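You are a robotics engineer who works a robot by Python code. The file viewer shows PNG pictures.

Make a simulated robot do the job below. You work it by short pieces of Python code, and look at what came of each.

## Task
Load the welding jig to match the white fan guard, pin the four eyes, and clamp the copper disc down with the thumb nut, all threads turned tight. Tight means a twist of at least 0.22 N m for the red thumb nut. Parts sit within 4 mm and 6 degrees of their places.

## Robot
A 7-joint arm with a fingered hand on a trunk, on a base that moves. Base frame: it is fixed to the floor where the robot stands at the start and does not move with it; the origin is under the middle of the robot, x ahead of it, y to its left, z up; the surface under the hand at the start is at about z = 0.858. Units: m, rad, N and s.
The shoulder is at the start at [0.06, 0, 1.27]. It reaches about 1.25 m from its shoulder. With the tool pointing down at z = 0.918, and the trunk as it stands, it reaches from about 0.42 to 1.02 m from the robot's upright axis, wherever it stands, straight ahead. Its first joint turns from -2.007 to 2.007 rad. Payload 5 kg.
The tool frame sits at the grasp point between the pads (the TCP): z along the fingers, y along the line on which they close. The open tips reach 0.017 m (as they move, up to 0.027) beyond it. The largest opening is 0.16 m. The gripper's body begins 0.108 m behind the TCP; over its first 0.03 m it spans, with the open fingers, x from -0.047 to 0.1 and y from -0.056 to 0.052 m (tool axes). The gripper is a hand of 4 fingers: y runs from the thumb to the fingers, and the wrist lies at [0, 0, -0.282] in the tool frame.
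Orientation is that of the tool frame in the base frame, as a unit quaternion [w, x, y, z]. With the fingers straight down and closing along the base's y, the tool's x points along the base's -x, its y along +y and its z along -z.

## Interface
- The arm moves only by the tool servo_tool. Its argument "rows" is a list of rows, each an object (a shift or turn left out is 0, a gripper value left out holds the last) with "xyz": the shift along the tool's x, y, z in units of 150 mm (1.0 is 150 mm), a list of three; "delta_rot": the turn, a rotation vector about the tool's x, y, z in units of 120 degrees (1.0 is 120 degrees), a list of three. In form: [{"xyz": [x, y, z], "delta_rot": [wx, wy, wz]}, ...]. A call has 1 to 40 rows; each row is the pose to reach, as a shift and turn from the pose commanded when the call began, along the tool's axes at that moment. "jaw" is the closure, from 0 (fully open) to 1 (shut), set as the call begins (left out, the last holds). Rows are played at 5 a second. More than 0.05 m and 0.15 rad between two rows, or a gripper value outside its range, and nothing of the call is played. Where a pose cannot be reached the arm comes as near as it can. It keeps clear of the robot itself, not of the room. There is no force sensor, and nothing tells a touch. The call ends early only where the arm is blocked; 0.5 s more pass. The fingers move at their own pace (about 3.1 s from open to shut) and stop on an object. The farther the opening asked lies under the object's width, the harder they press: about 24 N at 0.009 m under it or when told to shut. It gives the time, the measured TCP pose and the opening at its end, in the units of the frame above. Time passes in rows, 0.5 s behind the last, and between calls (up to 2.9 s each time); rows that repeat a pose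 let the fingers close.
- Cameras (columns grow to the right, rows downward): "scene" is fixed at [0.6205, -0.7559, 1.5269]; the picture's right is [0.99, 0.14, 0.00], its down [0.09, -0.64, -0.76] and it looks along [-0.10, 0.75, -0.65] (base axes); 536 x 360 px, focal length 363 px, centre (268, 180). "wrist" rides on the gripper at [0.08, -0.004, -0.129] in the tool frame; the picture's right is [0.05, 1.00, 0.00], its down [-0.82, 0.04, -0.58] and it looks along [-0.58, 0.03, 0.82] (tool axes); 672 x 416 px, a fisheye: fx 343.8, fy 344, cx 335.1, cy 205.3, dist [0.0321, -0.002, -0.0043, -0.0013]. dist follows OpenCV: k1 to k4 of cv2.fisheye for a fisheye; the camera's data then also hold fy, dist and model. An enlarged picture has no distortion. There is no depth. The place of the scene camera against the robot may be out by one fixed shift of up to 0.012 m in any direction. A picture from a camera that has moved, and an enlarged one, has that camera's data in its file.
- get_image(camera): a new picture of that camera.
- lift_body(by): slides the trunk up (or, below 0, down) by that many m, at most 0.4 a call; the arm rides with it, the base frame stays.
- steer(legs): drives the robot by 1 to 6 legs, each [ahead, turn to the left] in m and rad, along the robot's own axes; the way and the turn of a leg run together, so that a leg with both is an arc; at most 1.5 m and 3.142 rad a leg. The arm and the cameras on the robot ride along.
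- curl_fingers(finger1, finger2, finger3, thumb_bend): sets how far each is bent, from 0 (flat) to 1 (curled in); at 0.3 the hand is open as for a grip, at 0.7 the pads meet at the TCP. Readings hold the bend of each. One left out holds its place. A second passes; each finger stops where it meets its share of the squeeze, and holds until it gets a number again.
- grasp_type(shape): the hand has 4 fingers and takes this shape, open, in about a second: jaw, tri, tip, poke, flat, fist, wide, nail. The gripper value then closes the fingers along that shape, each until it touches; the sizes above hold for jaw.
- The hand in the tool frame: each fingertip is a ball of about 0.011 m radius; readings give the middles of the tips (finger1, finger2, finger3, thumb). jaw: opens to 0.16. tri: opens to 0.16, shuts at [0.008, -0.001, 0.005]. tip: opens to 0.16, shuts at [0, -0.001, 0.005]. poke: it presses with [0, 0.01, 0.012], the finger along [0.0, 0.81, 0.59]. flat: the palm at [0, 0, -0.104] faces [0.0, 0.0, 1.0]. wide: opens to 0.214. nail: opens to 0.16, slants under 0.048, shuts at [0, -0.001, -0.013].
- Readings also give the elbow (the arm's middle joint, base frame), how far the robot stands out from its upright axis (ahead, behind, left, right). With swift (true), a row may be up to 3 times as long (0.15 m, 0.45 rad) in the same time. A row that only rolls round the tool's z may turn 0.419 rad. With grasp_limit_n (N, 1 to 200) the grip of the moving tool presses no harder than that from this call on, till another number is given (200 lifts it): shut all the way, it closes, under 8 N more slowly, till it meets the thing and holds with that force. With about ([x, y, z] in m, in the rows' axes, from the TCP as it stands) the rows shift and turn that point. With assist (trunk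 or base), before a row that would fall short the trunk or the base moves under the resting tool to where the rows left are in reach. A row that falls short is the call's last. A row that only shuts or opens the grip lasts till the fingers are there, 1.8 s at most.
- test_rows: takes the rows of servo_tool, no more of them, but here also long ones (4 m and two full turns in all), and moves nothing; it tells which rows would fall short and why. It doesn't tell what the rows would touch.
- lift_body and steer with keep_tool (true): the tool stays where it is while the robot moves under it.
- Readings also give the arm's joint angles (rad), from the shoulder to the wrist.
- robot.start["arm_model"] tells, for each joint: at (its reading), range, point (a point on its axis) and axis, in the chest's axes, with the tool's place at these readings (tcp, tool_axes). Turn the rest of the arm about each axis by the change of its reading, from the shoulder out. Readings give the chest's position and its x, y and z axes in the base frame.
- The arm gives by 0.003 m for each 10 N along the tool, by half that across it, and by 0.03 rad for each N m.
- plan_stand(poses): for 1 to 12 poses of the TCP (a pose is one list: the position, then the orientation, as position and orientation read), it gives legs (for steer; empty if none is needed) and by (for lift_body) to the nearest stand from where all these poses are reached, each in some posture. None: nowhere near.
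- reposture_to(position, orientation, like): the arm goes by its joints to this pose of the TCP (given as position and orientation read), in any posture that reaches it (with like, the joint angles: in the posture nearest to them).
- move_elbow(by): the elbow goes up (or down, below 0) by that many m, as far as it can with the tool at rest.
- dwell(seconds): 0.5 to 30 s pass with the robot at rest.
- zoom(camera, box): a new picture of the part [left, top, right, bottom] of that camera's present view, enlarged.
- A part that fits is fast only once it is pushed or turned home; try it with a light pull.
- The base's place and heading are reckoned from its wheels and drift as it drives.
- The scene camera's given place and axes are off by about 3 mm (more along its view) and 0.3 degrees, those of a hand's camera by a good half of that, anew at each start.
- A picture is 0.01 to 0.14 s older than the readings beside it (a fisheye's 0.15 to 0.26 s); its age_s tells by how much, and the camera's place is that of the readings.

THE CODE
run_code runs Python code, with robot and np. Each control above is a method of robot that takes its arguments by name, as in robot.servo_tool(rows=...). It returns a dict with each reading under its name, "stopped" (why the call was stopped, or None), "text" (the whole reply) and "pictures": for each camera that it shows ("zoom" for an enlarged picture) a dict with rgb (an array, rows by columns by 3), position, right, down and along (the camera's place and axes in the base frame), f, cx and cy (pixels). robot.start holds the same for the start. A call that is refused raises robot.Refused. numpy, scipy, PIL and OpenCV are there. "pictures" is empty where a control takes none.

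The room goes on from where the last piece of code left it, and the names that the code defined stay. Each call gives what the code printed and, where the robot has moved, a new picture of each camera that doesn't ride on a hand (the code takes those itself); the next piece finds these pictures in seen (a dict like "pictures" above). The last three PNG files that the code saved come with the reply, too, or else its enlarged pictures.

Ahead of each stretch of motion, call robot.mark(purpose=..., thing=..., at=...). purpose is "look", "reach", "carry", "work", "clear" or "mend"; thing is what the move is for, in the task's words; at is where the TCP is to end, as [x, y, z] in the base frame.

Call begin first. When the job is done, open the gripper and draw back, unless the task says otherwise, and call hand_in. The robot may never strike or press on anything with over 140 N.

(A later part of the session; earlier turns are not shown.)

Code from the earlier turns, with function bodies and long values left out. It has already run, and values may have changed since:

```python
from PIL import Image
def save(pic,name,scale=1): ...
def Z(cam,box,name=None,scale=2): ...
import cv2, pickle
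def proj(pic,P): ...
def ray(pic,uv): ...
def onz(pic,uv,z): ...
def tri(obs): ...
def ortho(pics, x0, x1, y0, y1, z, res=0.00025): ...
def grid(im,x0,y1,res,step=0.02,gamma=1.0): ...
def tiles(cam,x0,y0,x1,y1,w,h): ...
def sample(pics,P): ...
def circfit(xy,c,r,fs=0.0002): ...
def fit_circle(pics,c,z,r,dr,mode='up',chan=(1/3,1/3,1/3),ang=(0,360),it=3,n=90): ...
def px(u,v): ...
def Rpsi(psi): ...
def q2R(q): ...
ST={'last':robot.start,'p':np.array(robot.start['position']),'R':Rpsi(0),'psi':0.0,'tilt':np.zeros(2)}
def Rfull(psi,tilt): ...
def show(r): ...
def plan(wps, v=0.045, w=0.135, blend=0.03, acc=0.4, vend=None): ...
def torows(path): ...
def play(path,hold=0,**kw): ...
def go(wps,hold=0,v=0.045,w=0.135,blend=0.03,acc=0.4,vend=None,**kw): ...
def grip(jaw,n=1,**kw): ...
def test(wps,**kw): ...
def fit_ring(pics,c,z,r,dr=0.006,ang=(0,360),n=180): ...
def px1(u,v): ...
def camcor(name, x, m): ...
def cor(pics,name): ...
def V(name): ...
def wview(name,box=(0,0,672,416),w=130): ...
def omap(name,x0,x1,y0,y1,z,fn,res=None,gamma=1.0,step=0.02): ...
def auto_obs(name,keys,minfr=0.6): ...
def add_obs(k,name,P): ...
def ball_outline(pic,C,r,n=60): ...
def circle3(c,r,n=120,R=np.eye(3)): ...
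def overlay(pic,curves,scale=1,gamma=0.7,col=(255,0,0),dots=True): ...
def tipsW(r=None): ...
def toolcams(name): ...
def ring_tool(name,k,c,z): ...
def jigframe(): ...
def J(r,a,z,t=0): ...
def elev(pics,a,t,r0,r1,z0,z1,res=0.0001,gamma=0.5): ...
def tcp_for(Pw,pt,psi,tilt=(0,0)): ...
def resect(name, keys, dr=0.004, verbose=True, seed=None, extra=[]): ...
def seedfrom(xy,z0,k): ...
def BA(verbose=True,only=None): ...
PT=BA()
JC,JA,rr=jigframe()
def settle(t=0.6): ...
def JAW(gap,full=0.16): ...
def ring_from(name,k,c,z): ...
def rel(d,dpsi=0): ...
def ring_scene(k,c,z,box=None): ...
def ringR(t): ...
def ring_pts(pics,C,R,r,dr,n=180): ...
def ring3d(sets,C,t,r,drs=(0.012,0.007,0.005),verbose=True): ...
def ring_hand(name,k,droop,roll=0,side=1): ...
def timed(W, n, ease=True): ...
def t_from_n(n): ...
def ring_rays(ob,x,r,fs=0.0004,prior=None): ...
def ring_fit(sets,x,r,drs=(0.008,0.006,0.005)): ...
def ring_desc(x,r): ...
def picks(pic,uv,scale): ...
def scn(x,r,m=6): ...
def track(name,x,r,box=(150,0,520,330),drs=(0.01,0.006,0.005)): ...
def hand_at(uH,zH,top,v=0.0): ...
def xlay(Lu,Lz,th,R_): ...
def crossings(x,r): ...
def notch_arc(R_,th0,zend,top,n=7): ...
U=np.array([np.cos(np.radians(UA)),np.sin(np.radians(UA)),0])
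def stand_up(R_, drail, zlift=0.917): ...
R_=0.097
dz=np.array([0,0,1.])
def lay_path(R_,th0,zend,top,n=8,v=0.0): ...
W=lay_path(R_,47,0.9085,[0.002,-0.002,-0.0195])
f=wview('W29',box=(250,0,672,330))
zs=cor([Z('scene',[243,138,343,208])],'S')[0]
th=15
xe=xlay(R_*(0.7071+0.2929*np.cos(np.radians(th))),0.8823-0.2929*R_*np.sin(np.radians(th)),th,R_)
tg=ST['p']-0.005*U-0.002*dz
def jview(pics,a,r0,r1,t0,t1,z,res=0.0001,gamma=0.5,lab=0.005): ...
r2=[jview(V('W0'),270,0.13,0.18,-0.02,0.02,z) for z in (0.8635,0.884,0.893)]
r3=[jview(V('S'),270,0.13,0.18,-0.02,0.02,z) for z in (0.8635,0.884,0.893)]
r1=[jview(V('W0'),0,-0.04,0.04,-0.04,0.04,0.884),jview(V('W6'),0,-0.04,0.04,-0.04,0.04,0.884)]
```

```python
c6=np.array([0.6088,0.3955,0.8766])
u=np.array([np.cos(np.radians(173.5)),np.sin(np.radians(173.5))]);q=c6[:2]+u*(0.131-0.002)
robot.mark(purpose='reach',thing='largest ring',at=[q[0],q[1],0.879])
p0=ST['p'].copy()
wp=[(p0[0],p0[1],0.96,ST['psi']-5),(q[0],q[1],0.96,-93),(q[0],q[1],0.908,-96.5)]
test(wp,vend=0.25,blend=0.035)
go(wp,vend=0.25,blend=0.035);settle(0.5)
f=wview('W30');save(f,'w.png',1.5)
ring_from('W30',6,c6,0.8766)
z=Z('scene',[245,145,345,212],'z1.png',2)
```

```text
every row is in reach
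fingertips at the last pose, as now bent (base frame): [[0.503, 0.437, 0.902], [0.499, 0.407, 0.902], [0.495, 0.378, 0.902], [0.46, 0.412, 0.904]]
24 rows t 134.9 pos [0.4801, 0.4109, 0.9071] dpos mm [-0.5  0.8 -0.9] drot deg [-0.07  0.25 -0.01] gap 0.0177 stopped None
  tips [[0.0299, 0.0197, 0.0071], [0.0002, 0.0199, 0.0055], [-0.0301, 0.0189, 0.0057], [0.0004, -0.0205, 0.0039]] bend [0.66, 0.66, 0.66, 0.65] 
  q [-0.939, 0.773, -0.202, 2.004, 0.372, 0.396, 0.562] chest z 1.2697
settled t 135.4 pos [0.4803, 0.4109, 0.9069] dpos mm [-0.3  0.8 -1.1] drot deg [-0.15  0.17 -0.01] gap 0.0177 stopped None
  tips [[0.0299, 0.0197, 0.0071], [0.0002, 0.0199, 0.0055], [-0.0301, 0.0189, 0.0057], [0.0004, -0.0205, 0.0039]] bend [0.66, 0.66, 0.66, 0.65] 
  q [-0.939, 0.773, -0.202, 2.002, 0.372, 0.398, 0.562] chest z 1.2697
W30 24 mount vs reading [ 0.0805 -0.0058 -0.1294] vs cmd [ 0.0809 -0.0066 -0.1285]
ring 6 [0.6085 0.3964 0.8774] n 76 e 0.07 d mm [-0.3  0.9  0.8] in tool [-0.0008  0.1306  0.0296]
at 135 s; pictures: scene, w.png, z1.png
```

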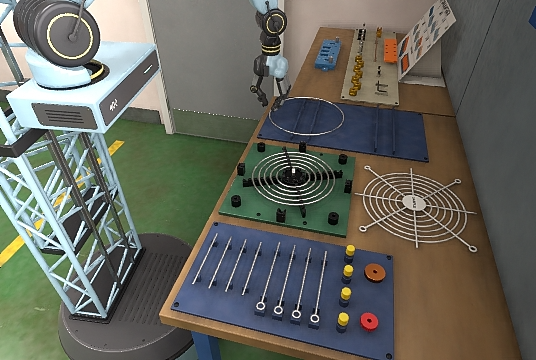

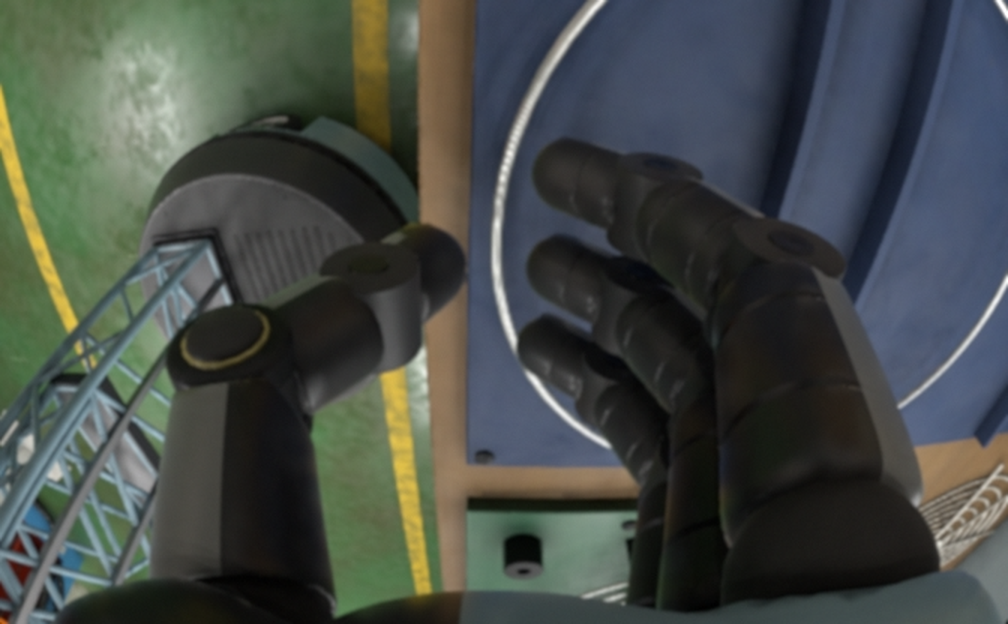

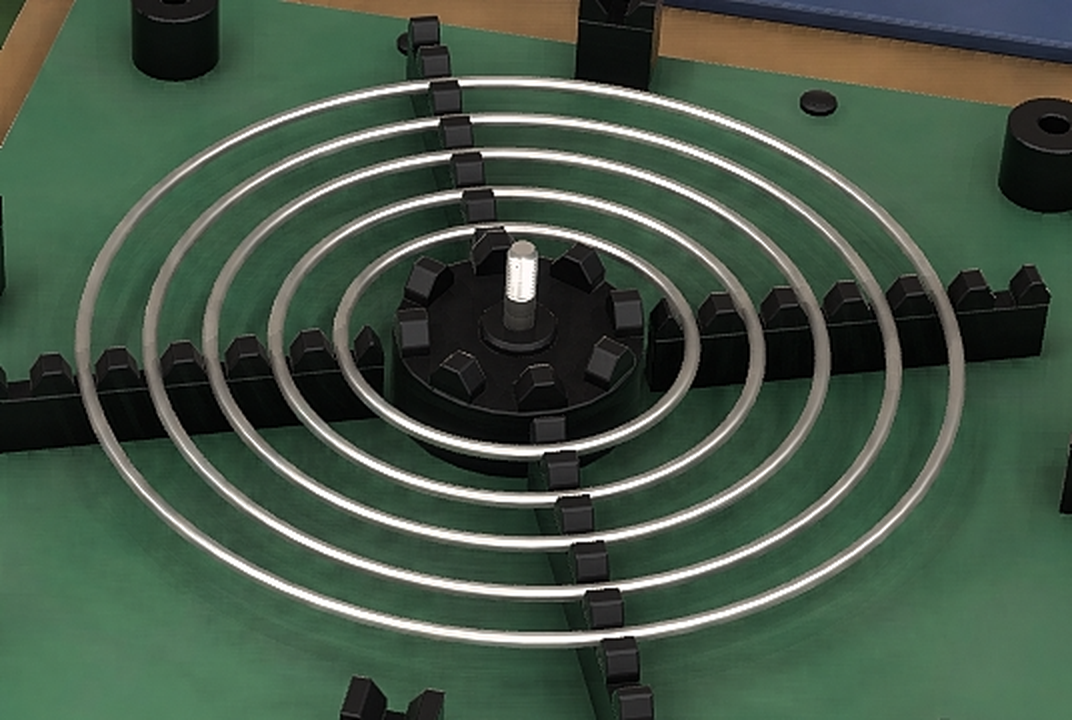

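```python
go([rel([-0.0008,0.0015,0.027])],v=0.011,vend=0.25,hold=1)
grip(1.0,2)
UA=JA+67.5;U=np.array([np.cos(np.radians(UA)),np.sin(np.radians(UA)),0]);Vv=np.array([-U[1],U[0],0])
robot.mark(purpose='carry',thing='largest ring',at=list(JC-0.128*U+np.array([0,0,0.023])))
R_=0.131;W=stand_up(R_,0.162)
path=timed(W,30,'cos');tr=robot.test_rows(rows=torows(path))['text'];print(tr)
if 'every row' in tr:
    play(path);settle(0.5)
    f=wview('W31',box=(150,0,520,330));save(f,'w.png',1.5)
    z=Z('scene',[290,0,440,150],'z1.png',2)
```

```text
6 rows t 136.7 pos [0.4805, 0.4085, 0.88] dpos mm [-1.5 -0.6 -1. ] drot deg [-0.15  0.17 -0.01] gap 0.0177 stopped None
  tips [[0.0299, 0.0197, 0.0071], [0.0002, 0.0199, 0.0055], [-0.0301, 0.0189, 0.0057], [0.0004, -0.0205, 0.0039]] bend [0.66, 0.66, 0.66, 0.65] 
  q [-0.918, 0.82, -0.18, 1.99, 0.38, 0.36, 0.55] chest z 1.2697
2 rows t 138.1 pos [0.4803, 0.4088, 0.8802] dpos mm [-1.7 -0.3 -0.8] drot deg [-0.15  0.17 -0.01] gap 0.0046 stopped None
  tips [[0.0301, 0.0111, 0.006], [-0.0006, 0.0088, 0.0055], [-0.0301, 0.0119, 0.0064], [0.0, -0.0143, 0.0027]] bend [0.7, 0.71, 0.7, 0.68] 
  q [-0.918, 0.82, -0.18, 1.991, 0.38, 0.36, 0.548] chest z 1.2697
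every row is in reach
fingertips at the last pose, as now bent (base frame): [[0.754, 0.408, 1.153], [0.748, 0.378, 1.154], [0.748, 0.348, 1.153], [0.726, 0.381, 1.156]]
30 rows t 144.6 pos [0.7393, 0.3795, 1.1587] dpos mm [-0.8 -0.2 -0.3] drot deg [-0.15  0.17 -0.01] gap 0.0001 stopped None
  tips [[0.0295, -0.0059, 0.0019], [0.0001, 0.01, 0.008], [-0.0299, -0.0054, 0.0007], [-0.0012, -0.0032, 0.0016]] bend [0.76, 0.7, 0.76, 0.71] 
  q [-0.724, 0.721, -0.346, 1.381, 0.258, 1.082, 0.45] chest z 1.2707
settled t 145.1 pos [0.7393, 0.3795, 1.1587] dpos mm [-0.8 -0.2 -0.3] drot deg [-0.15  0.17 -0.01] gap 0.0001 stopped None
  tips [[0.0303, -0.0063, 0.001], [0.0001, 0.01, 0.008], [-0.0302, -0.0048, 0.003], [-0.0012, -0.0032, 0.0016]] bend [0.76, 0.7, 0.76, 0.71] 
  q [-0.723, 0.721, -0.346, 1.381, 0.258, 1.082, 0.45] chest z 1.2707
W31 12 mount vs reading [ 0.0817 -0.0051 -0.1296] vs cmd [ 0.081  -0.0062 -0.1295]
at 145 s; pictures: scene, w.png, z1.png
```

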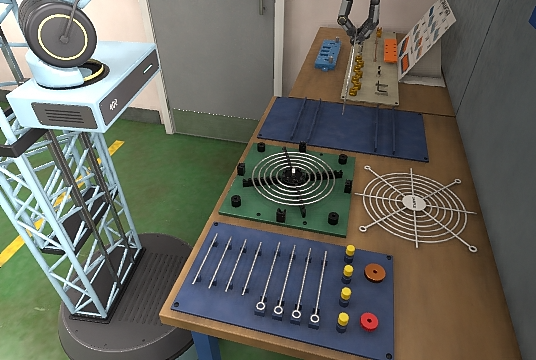

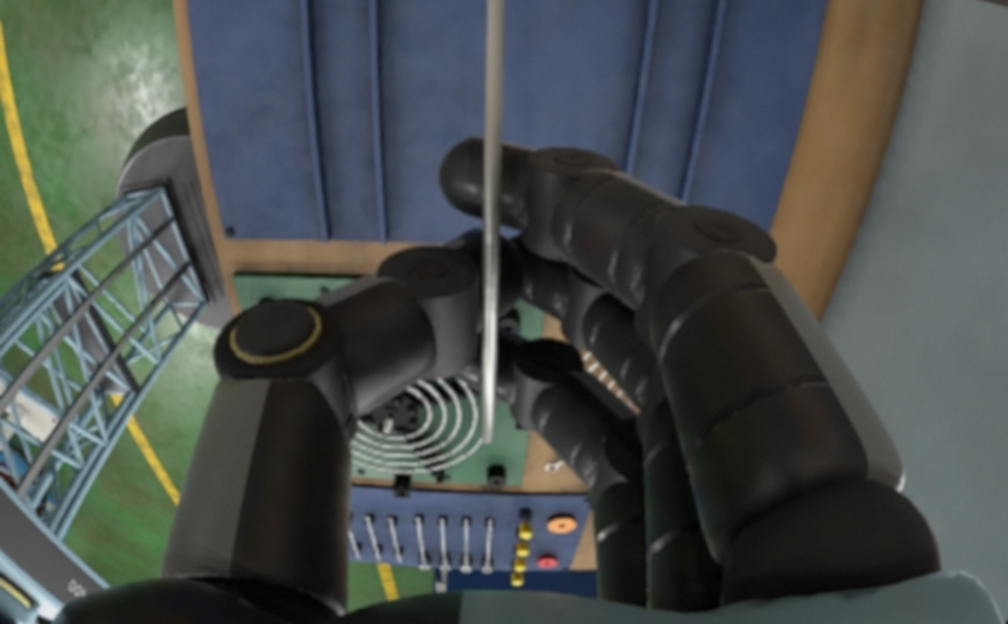

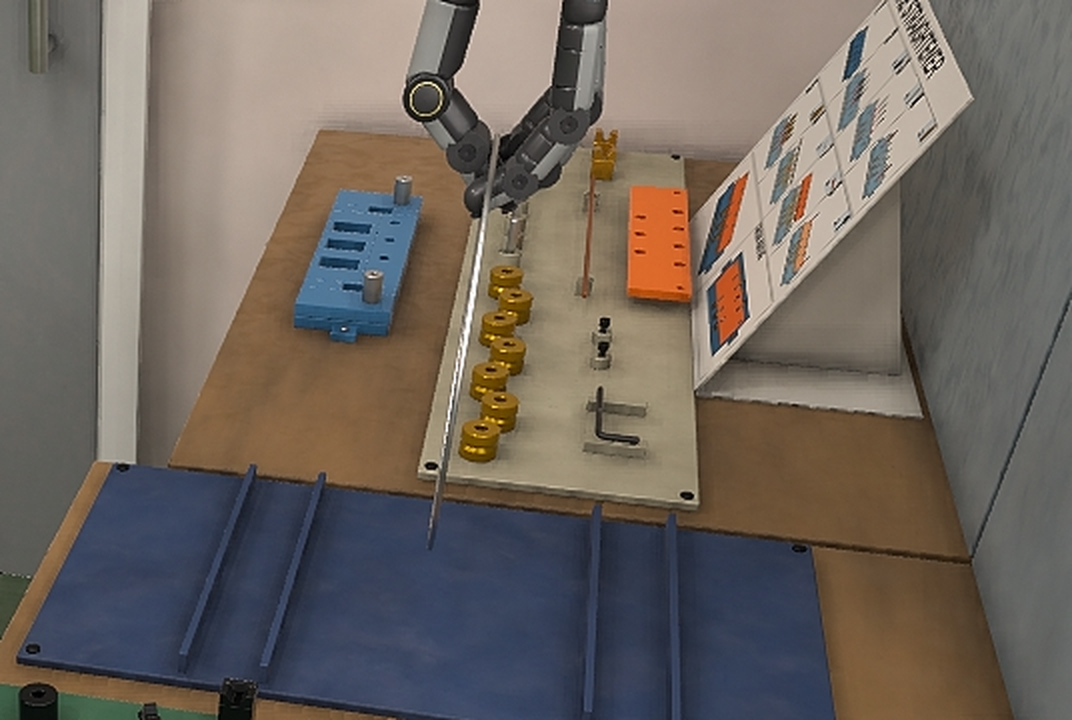

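```python
psi=UA-90+3;Lw=JC+0.123*U;Lw[2]=0.892
tg=tcp_for(Lw,[0.001,-0.012,2*R_-0.02],psi);print(tg,psi)
p0=ST['p'].copy();a=np.r_[p0,ST['psi']];b=np.r_[tg[:2],p0[2],psi]
path=timed([a+(b-a)*0.5,a+(b-a)*0.88,b+np.array([0,0,-0.011,0])+(a-b)*0.01,(*tg,psi)],20)
play(path);settle(0.8)
x=np.r_[ST['p']+ST['R']@np.array([0.001,-0.006,R_-0.02]),t_from_n(ST['R'][:,1]+np.array([0,0,-0.04]))]
x,f=track('W32',x,R_)
zs=cor([Z('scene',[255,40,395,180])],'S')[0];fw=cor([f],'W32')[0]
Image.fromarray(overlay(zs,[circle3(x[:3],R_,R=ringR(x[3:]))],2.5)).save('z1.png')
Image.fromarray(overlay(fw,[circle3(x[:3],R_,R=ringR(x[3:]))],1.5)).save('w.png')
```

```text
[0.65732933 0.15466426 1.134     ] -26.05655686764257
20 rows t 149.6 pos [0.6572, 0.1552, 1.133] dpos mm [-0.1  0.5 -1. ] drot deg [ 0.06 -0.25  0.18] gap 0.0001 stopped None
  tips [[0.0303, -0.0063, 0.001], [0.0001, 0.01, 0.008], [-0.0303, -0.0063, 0.0011], [-0.0012, -0.0032, 0.0016]] bend [0.76, 0.7, 0.76, 0.71] 
  q [-0.344, 0.445, -0.11, 1.89, 0.061, 0.808, -0.911] chest z 1.2701
settled t 150.4 pos [0.6573, 0.1549, 1.1333] dpos mm [-0.   0.2 -0.7] drot deg [ 0.06 -0.25  0.18] gap 0.0001 stopped None
  tips [[0.0303, -0.0063, 0.001], [0.0001, 0.01, 0.008], [-0.0303, -0.0063, 0.0011], [-0.0012, -0.0032, 0.0016]] bend [0.76, 0.7, 0.76, 0.71] 
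  q [-0.342, 0.445, -0.11, 1.89, 0.061, 0.808, -0.913] chest z 1.2701
W32 12 mount vs reading [ 0.0809 -0.0044 -0.1299] vs cmd [ 0.0817 -0.0038 -0.1289]
  n [23, 89] med mm 0.11 centre [0.6554 0.1486 1.023 ] normal az 64.8 tilt 92.1 low [0.6534 0.1443 0.8921] top [0.6575 0.1529 1.1539] top in tool [-0.0009 -0.0015 -0.0199]
   L u,v mm [124.1  -2. ] H [133.6  -1.3] C [128.8  -1.7]
at 150 s; pictures: scene, z1.png, w.png
```

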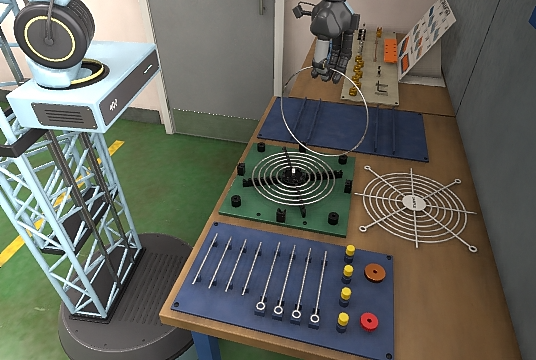

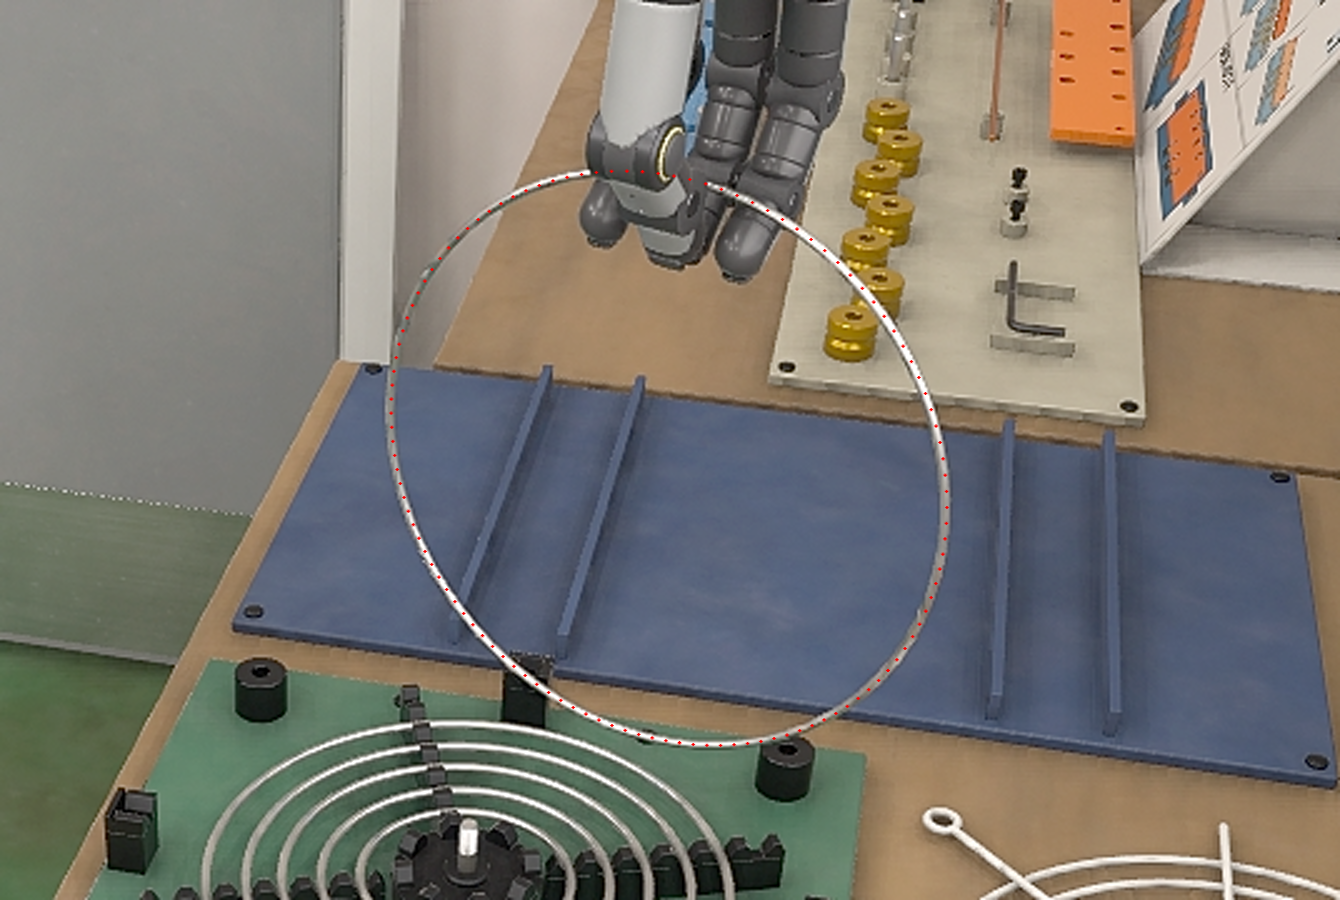

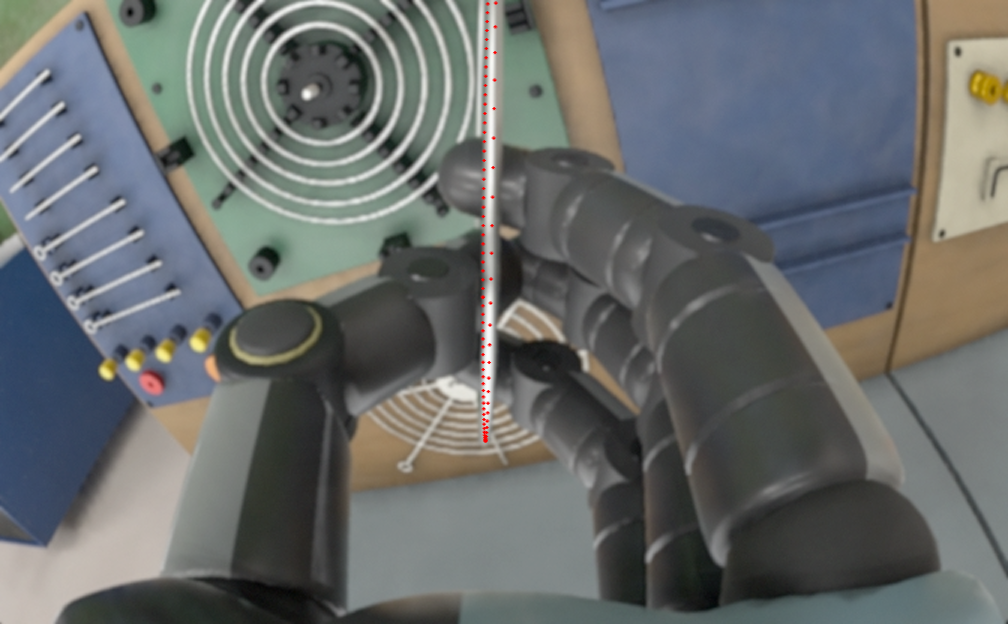

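```python
p0=ST['p'].copy()
play(timed([(*(p0+0.0015*Vv-0.029*dz),ST['psi'])],7,'cos'));settle(0.5)
x[:3]+=0.0015*Vv-0.0265*dz
x,f=track('W33',x,R_,drs=(0.007,0.005))
zs=cor([Z('scene',[280,125,360,180])],'S')[0];fw=cor([f],'W33')[0]
Image.fromarray(overlay(zs,[circle3(x[:3],R_,R=ringR(x[3:]))],2.5)).save('z1.png')
zw=cor([Z('wrist',[280,0,380,100])],'W33')[0];Image.fromarray(overlay(zw,[circle3(x[:3],R_,R=ringR(x[3:])),circle3(np.r_[JC[:2],0.8823],0.114)],1.5,0.6)).save('z2.png')
```

```text
7 rows t 152.3 pos [0.6549, 0.1563, 1.1047] dpos mm [-1.1  0.9 -0.3] drot deg [ 0.06 -0.25  0.18] gap 0.0001 stopped None
  tips [[0.0293, 0.003, 0.0064], [0.0001, 0.01, 0.008], [-0.0305, 0.004, 0.0043], [-0.0006, -0.0069, 0.0039]] bend [0.72, 0.7, 0.72, 0.7] 
  q [-0.339, 0.482, -0.103, 1.908, 0.065, 0.754, -0.915] chest z 1.2701
settled t 152.9 pos [0.6548, 0.1562, 1.1048] dpos mm [-1.2  0.8 -0.2] drot deg [ 0.06 -0.25  0.18] gap 0.0001 stopped None
  tips [[0.0296, -0.0008, 0.0042], [-0.0009, 0.0105, 0.008], [-0.03, 0.0001, 0.0028], [-0.0003, -0.0038, 0.0028]] bend [0.74, 0.7, 0.74, 0.7] 
  q [-0.339, 0.482, -0.103, 1.908, 0.065, 0.754, -0.915] chest z 1.2701
W33 12 mount vs reading [ 0.0793 -0.0039 -0.1296] vs cmd [ 0.0813 -0.0033 -0.1291]
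  n [14, 74] med mm 0.16 centre [0.6487 0.1535 0.9964] normal az 63.7 tilt 93.3 low [0.6453 0.1466 0.8656] top [0.6521 0.1603 1.1272] top in tool [ 0.0057  0.0027 -0.0222]
   L u,v mm [122.2   6.2] H [137.5   6.9] C [129.8   6.6]
at 156 s; pictures: scene, z1.png, z2.png
```

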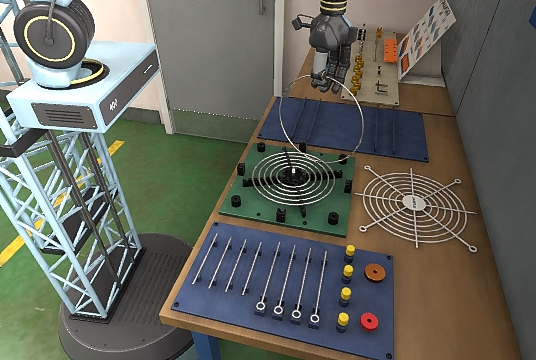

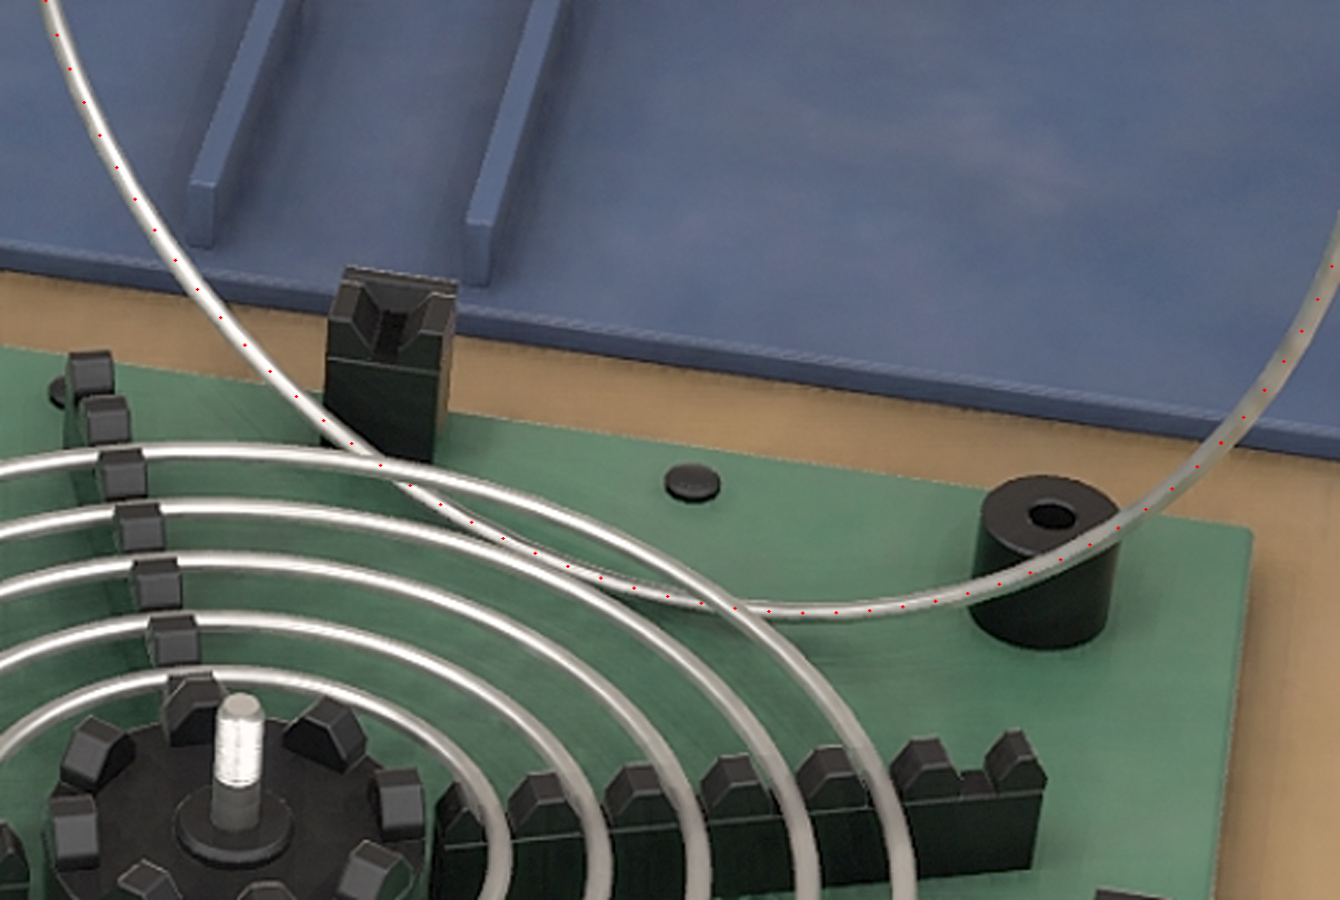

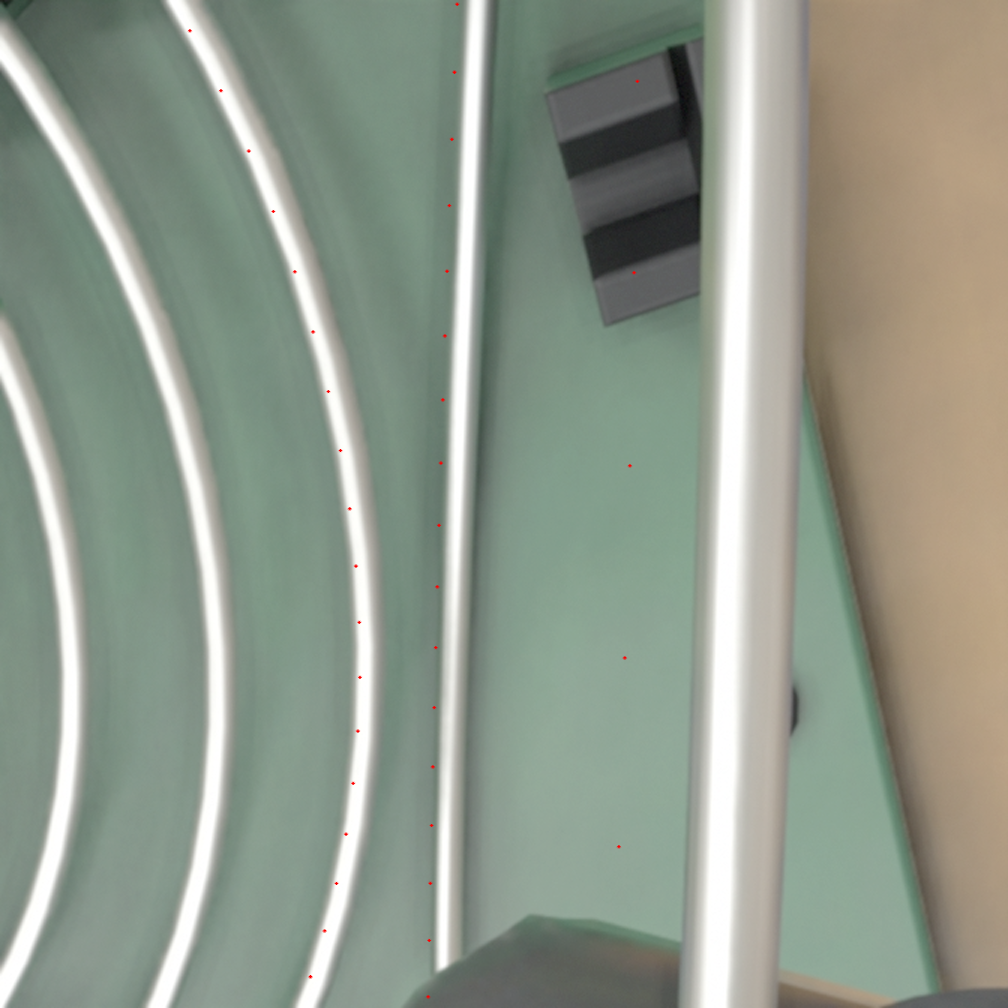

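```python
x[:3]+=0.003*U;x[3:]=t_from_n(ringR(x[3:])[:,2]+np.array([0,0,-0.015]))
x,f=track('W34',x,R_,drs=(0.008,0.005))
zw=cor([Z('wrist',[280,0,380,100])],'W34')[0];Image.fromarray(overlay(zw,[circle3(x[:3],R_,R=ringR(x[3:])),circle3(np.r_[JC[:2],0.8823],0.114)],1.5,0.6)).save('z2.png')
fw=cor([f],'W34')[0];Image.fromarray(overlay(fw,[circle3(x[:3],R_,R=ringR(x[3:]))],1.5)).save('w.png')
```

```text
W34 12 mount vs reading [ 0.0793 -0.0039 -0.1296] vs cmd [ 0.0813 -0.0033 -0.1291]
  n [31, 71] med mm 0.18 centre [0.6493 0.156  0.995 ] normal az 63.8 tilt 93.6 low [0.6457 0.1487 0.8642] top [0.6529 0.1633 1.1257] top in tool [ 0.0062  0.0058 -0.0207]
   L u,v mm [124.1   6.9] H [140.5   7.7] C [132.3   7.3]
at 161 s; pictures: z2.png, w.png
```

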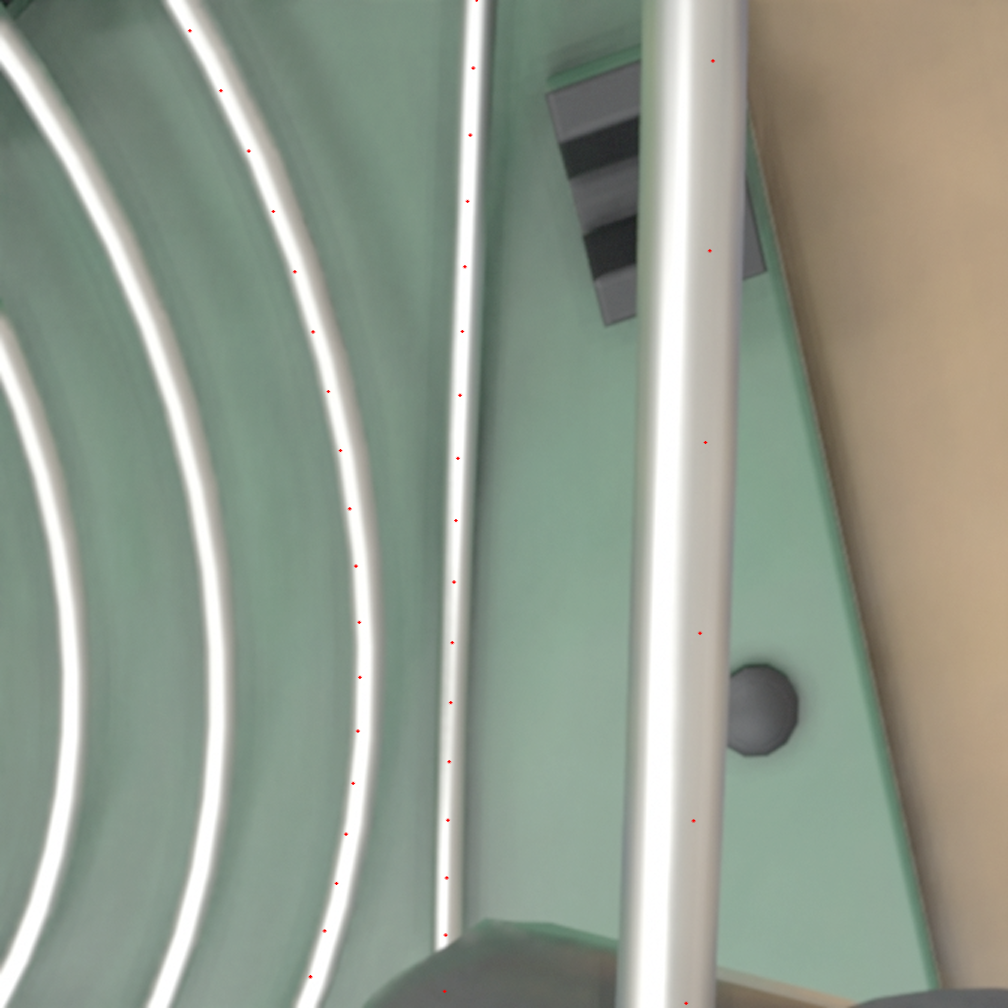

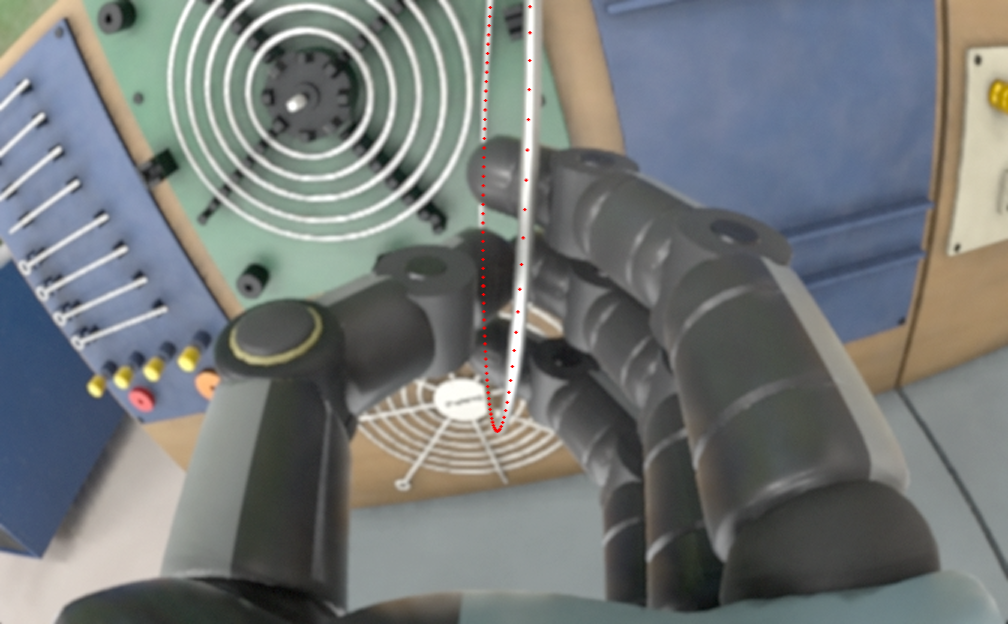

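```python
Lu=0.1237;W=[]
for th in np.linspace(90,47,8):
    k=(90-th)/43;top=[0.0,-0.0015-0.0005*k,-0.020]
    P=JC+(Lu-2*R_*np.cos(np.radians(th)))*U-0.001*Vv;P[2]=0.8655+2*R_*np.sin(np.radians(th));ps=UA-90+3*(1-k)
    W.append((*tcp_for(P,top,ps),ps))
play(timed(W,15,'cos'));settle(0.5)
x,f=track('W35',xlay(Lu,0.8655,47,R_),R_,box=(250,0,672,330),drs=(0.008,0.005));crossings(x,R_)
zs=cor([Z('scene',[255,115,365,190])],'S')[0];fw=cor([f],'W35')[0]
Image.fromarray(overlay(zs,[circle3(x[:3],R_,R=ringR(x[3:]))],2.5)).save('z1.png');Image.fromarray(overlay(fw,[circle3(x[:3],R_,R=ringR(x[3:]))],1.5)).save('w.png')
```

```text
15 rows t 166.2 pos [0.5665, -0.0101, 1.0373] dpos mm [-0.1 -0.1  0.2] drot deg [ 0.05 -0.25  0.02] gap 0.0001 stopped None
  tips [[0.03, -0.0034, 0.0032], [0.0003, 0.0117, 0.0086], [-0.0307, -0.0026, 0.0028], [-0.0011, -0.0028, 0.0022]] bend [0.75, 0.68, 0.75, 0.7] 
  q [-0.091, 0.438, -0.129, 2.213, 0.113, 0.494, -1.189] chest z 1.2698
settled t 166.7 pos [0.5667, -0.0102, 1.037] dpos mm [ 0.1 -0.2 -0.1] drot deg [ 0.05 -0.25  0.02] gap 0.0001 stopped None
  tips [[0.0302, 0.0029, 0.0048], [-0.0003, 0.0097, 0.0076], [-0.0303, 0.0028, 0.0055], [0.0001, -0.0061, 0.0037]] bend [0.73, 0.69, 0.72, 0.7] 
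  q [-0.091, 0.44, -0.129, 2.213, 0.113, 0.492, -1.189] chest z 1.2698
W35 12 mount vs reading [ 0.0808 -0.0045 -0.129 ] vs cmd [ 0.0811 -0.0045 -0.1285]
  n [48, 44] med mm 0.25 centre [0.6067 0.0671 0.9598] normal az 59.4 tilt 46.3 low [0.6528 0.1449 0.8651] top [ 0.5606 -0.0108  1.0545] top in tool [ 0.0048 -0.0036 -0.0174]
   L u,v mm [124.3  -1.1] H [-56.6   3.8] C [33.9  1.3]
   comb 22.5 radius mm 133.3 z 0.8935
   comb 112.5 radius mm 137.1 z 0.896
   comb 202.5 radius mm 70.2 z 1.0485
   comb 292.5 radius mm 70.9 z 1.0461
at 169 s; pictures: scene, z1.png, w.png
```

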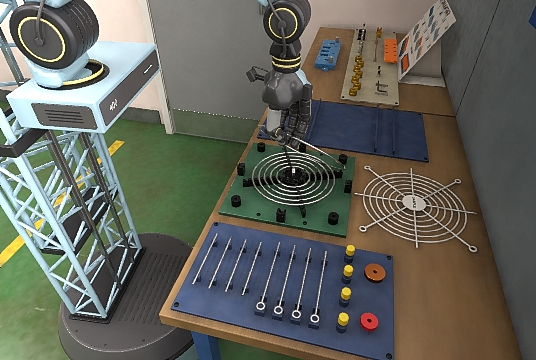

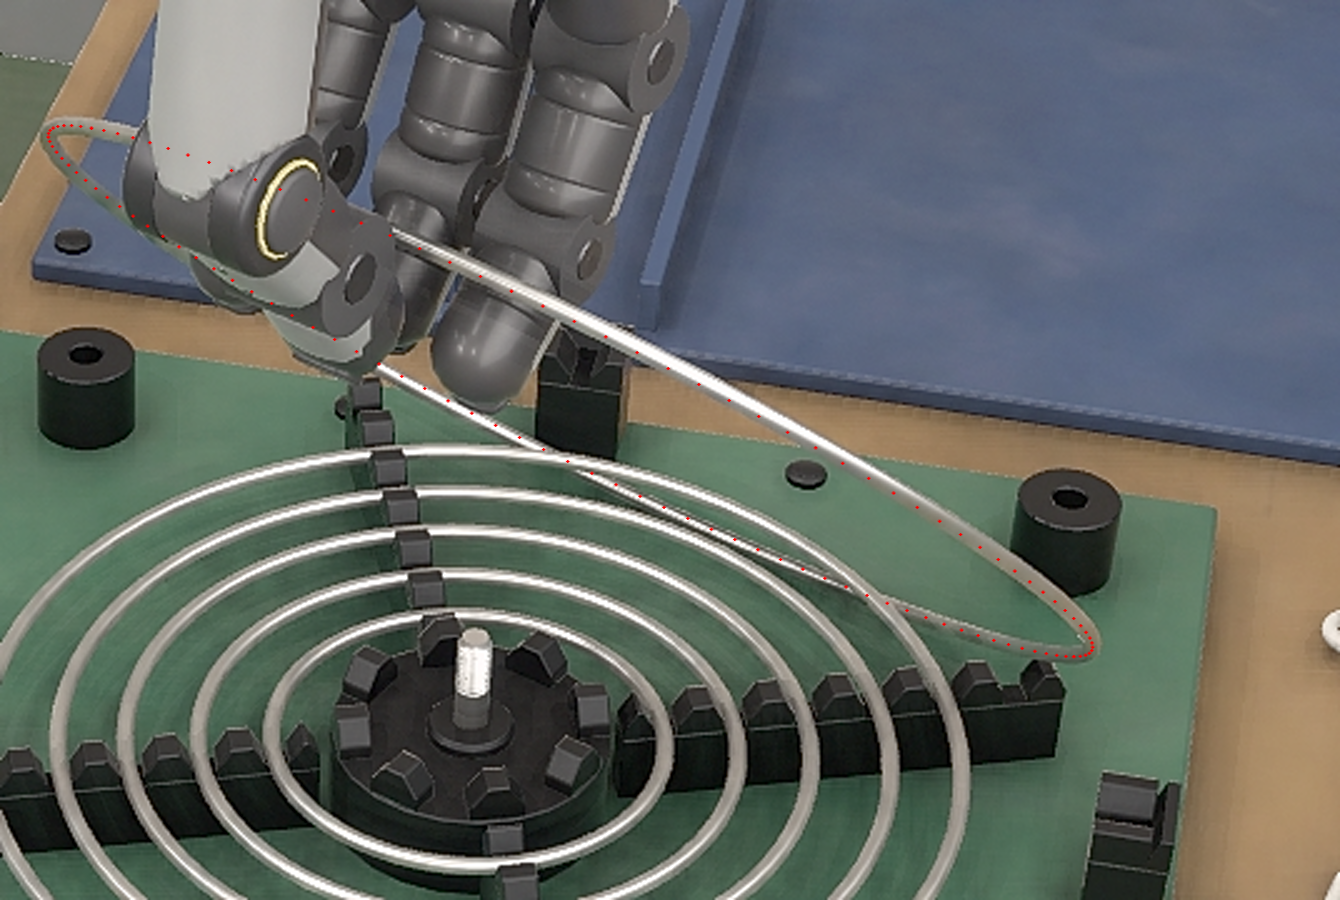

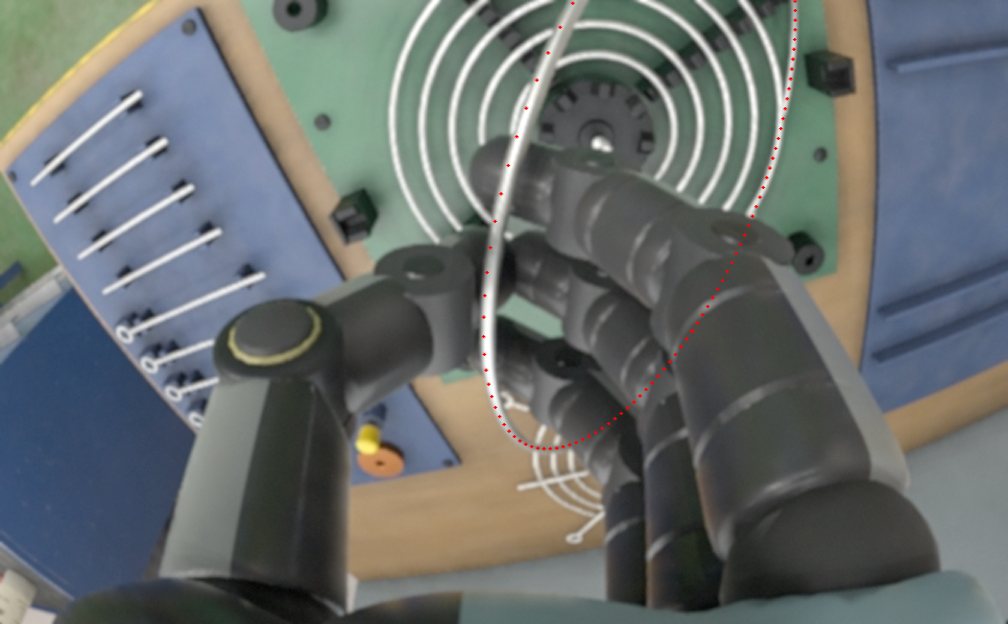

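```python
W=lay_path(R_,39,0.9085,[0.002,-0.002,-0.0195],v=-0.001)
play(timed(W,13,'cos'));settle(0.5)
f=wview('W36',box=(250,0,672,330));fw=cor([f],'W36')[0];save(f,'w.png',1.5)
zs=cor([Z('scene',[243,138,343,208])],'S')[0]
th=11.8;xe=xlay(R_*(0.7071+0.2929*np.cos(np.radians(th))),0.8823-0.2929*R_*np.sin(np.radians(th)),th,R_)
Image.fromarray(overlay(zs,[circle3(xe[:3],R_,R=ringR(xe[3:]))],2.5)).save('z1.png')
```

```text
13 rows t 174.5 pos [0.5333, -0.074, 0.908] dpos mm [-0.4 -0.7 -0.5] drot deg [-0.03 -0.11  0.02] gap 0.0001 stopped None
  tips [[0.0302, -0.0076, 0.0021], [0.0005, 0.0126, 0.0087], [-0.0302, -0.0064, 0.0021], [-0.0008, -0.0032, 0.0023]] bend [0.76, 0.68, 0.76, 0.7] 
  q [0.117, 0.674, -0.042, 2.267, 0.124, 0.201, -1.335] chest z 1.2698
settled t 175.0 pos [0.5333, -0.074, 0.908] dpos mm [-0.4 -0.7 -0.5] drot deg [ 0.05 -0.25  0.02] gap 0.0001 stopped None
  tips [[0.0302, -0.0076, 0.0021], [0.0005, 0.0126, 0.0087], [-0.0295, -0.0069, 0.0008], [-0.0008, -0.0032, 0.0023]] bend [0.76, 0.68, 0.76, 0.7] 
  q [0.117, 0.674, -0.042, 2.267, 0.124, 0.201, -1.335] chest z 1.2698
W36 12 mount vs reading [ 0.08   -0.0038 -0.1287] vs cmd [ 0.0805 -0.0045 -0.1279]
at 175 s; pictures: scene, w.png, z1.png
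```

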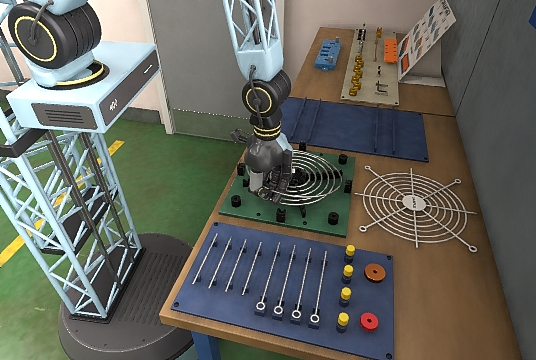

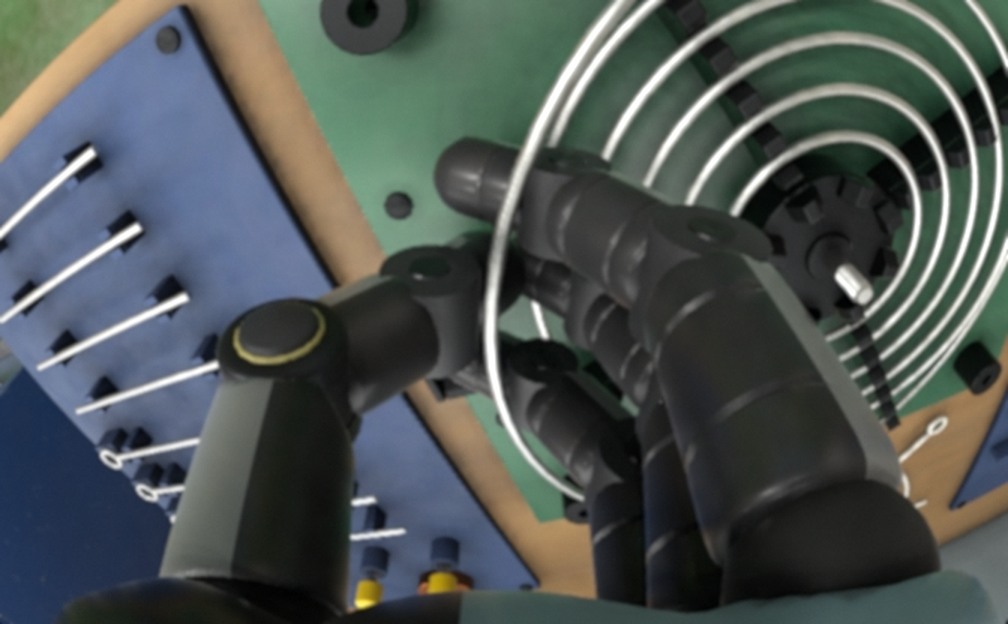

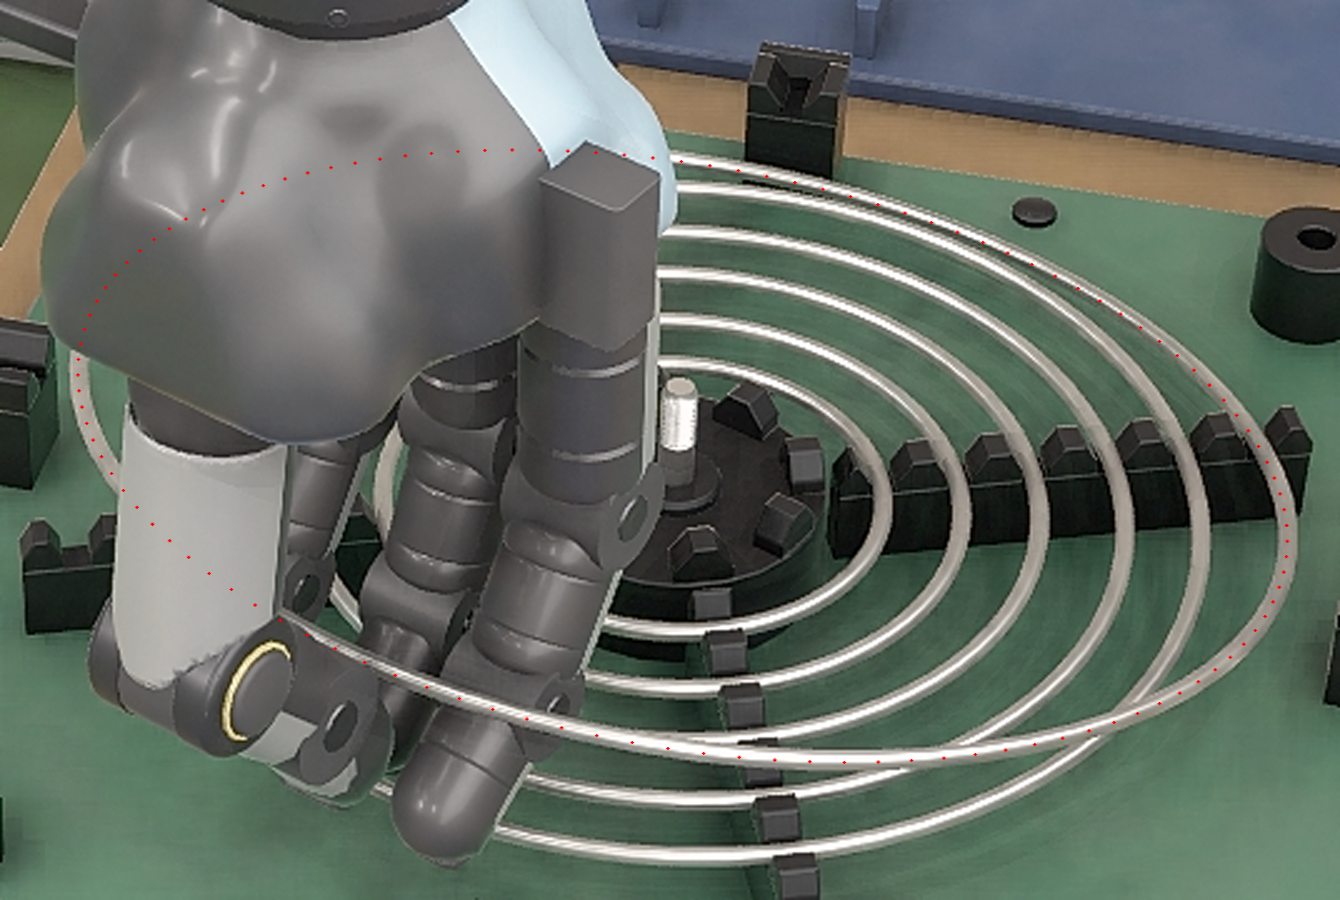

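```python
robot.mark(purpose='clear',thing='largest ring',at=list(ST['p']))
tg=ST['p']-0.0035*U-0.002*dz
play(timed([(*tg,ST['psi'])],5),jaw=JAW(0.017,0.214))
settle(0.5)
for k in (5,6): ring_scene(k,JC,0.8823)
z=Z('scene',[243,138,343,208],'z1.png',2)
omap('S',0.38,0.70,-0.41,-0.17,0.8773,'o1.png',res=0.00025,gamma=0.8)
omap('W0',0.38,0.70,-0.41,-0.17,0.8773,'o2.png',res=0.00025,gamma=0.8)
```

```text
5 rows t 176.9 pos [0.5317, -0.0786, 0.9066] dpos mm [-0.3 -2.2  0.1] drot deg [ 0.05 -0.25  0.02] gap 0.0165 stopped None
  tips [[0.0295, 0.0197, 0.0051], [0.0001, 0.0196, 0.0051], [-0.0302, 0.019, 0.007], [0.0, -0.0204, 0.0037]] bend [0.66, 0.66, 0.66, 0.66] 
  q [0.129, 0.677, -0.038, 2.271, 0.122, 0.192, -1.34] chest z 1.2698
settled t 177.4 pos [0.5318, -0.0785, 0.9066] dpos mm [-0.2 -2.1  0.1] drot deg [ 0.05 -0.25  0.02] gap 0.0165 stopped None
  tips [[0.0295, 0.0197, 0.0051], [0.0001, 0.0196, 0.0051], [-0.0302, 0.019, 0.007], [0.0, -0.0204, 0.0037]] bend [0.66, 0.66, 0.66, 0.66] 
  q [0.129, 0.677, -0.038, 2.271, 0.122, 0.192, -1.34] chest z 1.2698
ring 5 in scene [0.5913 0.0375 0.8823] r 0.1141 n 78 e 0.05 d mm [-0.1  0.7]
ring 6 in scene [0.591  0.0373 0.8823] r 0.1309 n 98 e 0.07 d mm [-0.5  0.5]
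at 177 s; pictures: scene, z1.png, o1.png, o2.png
```

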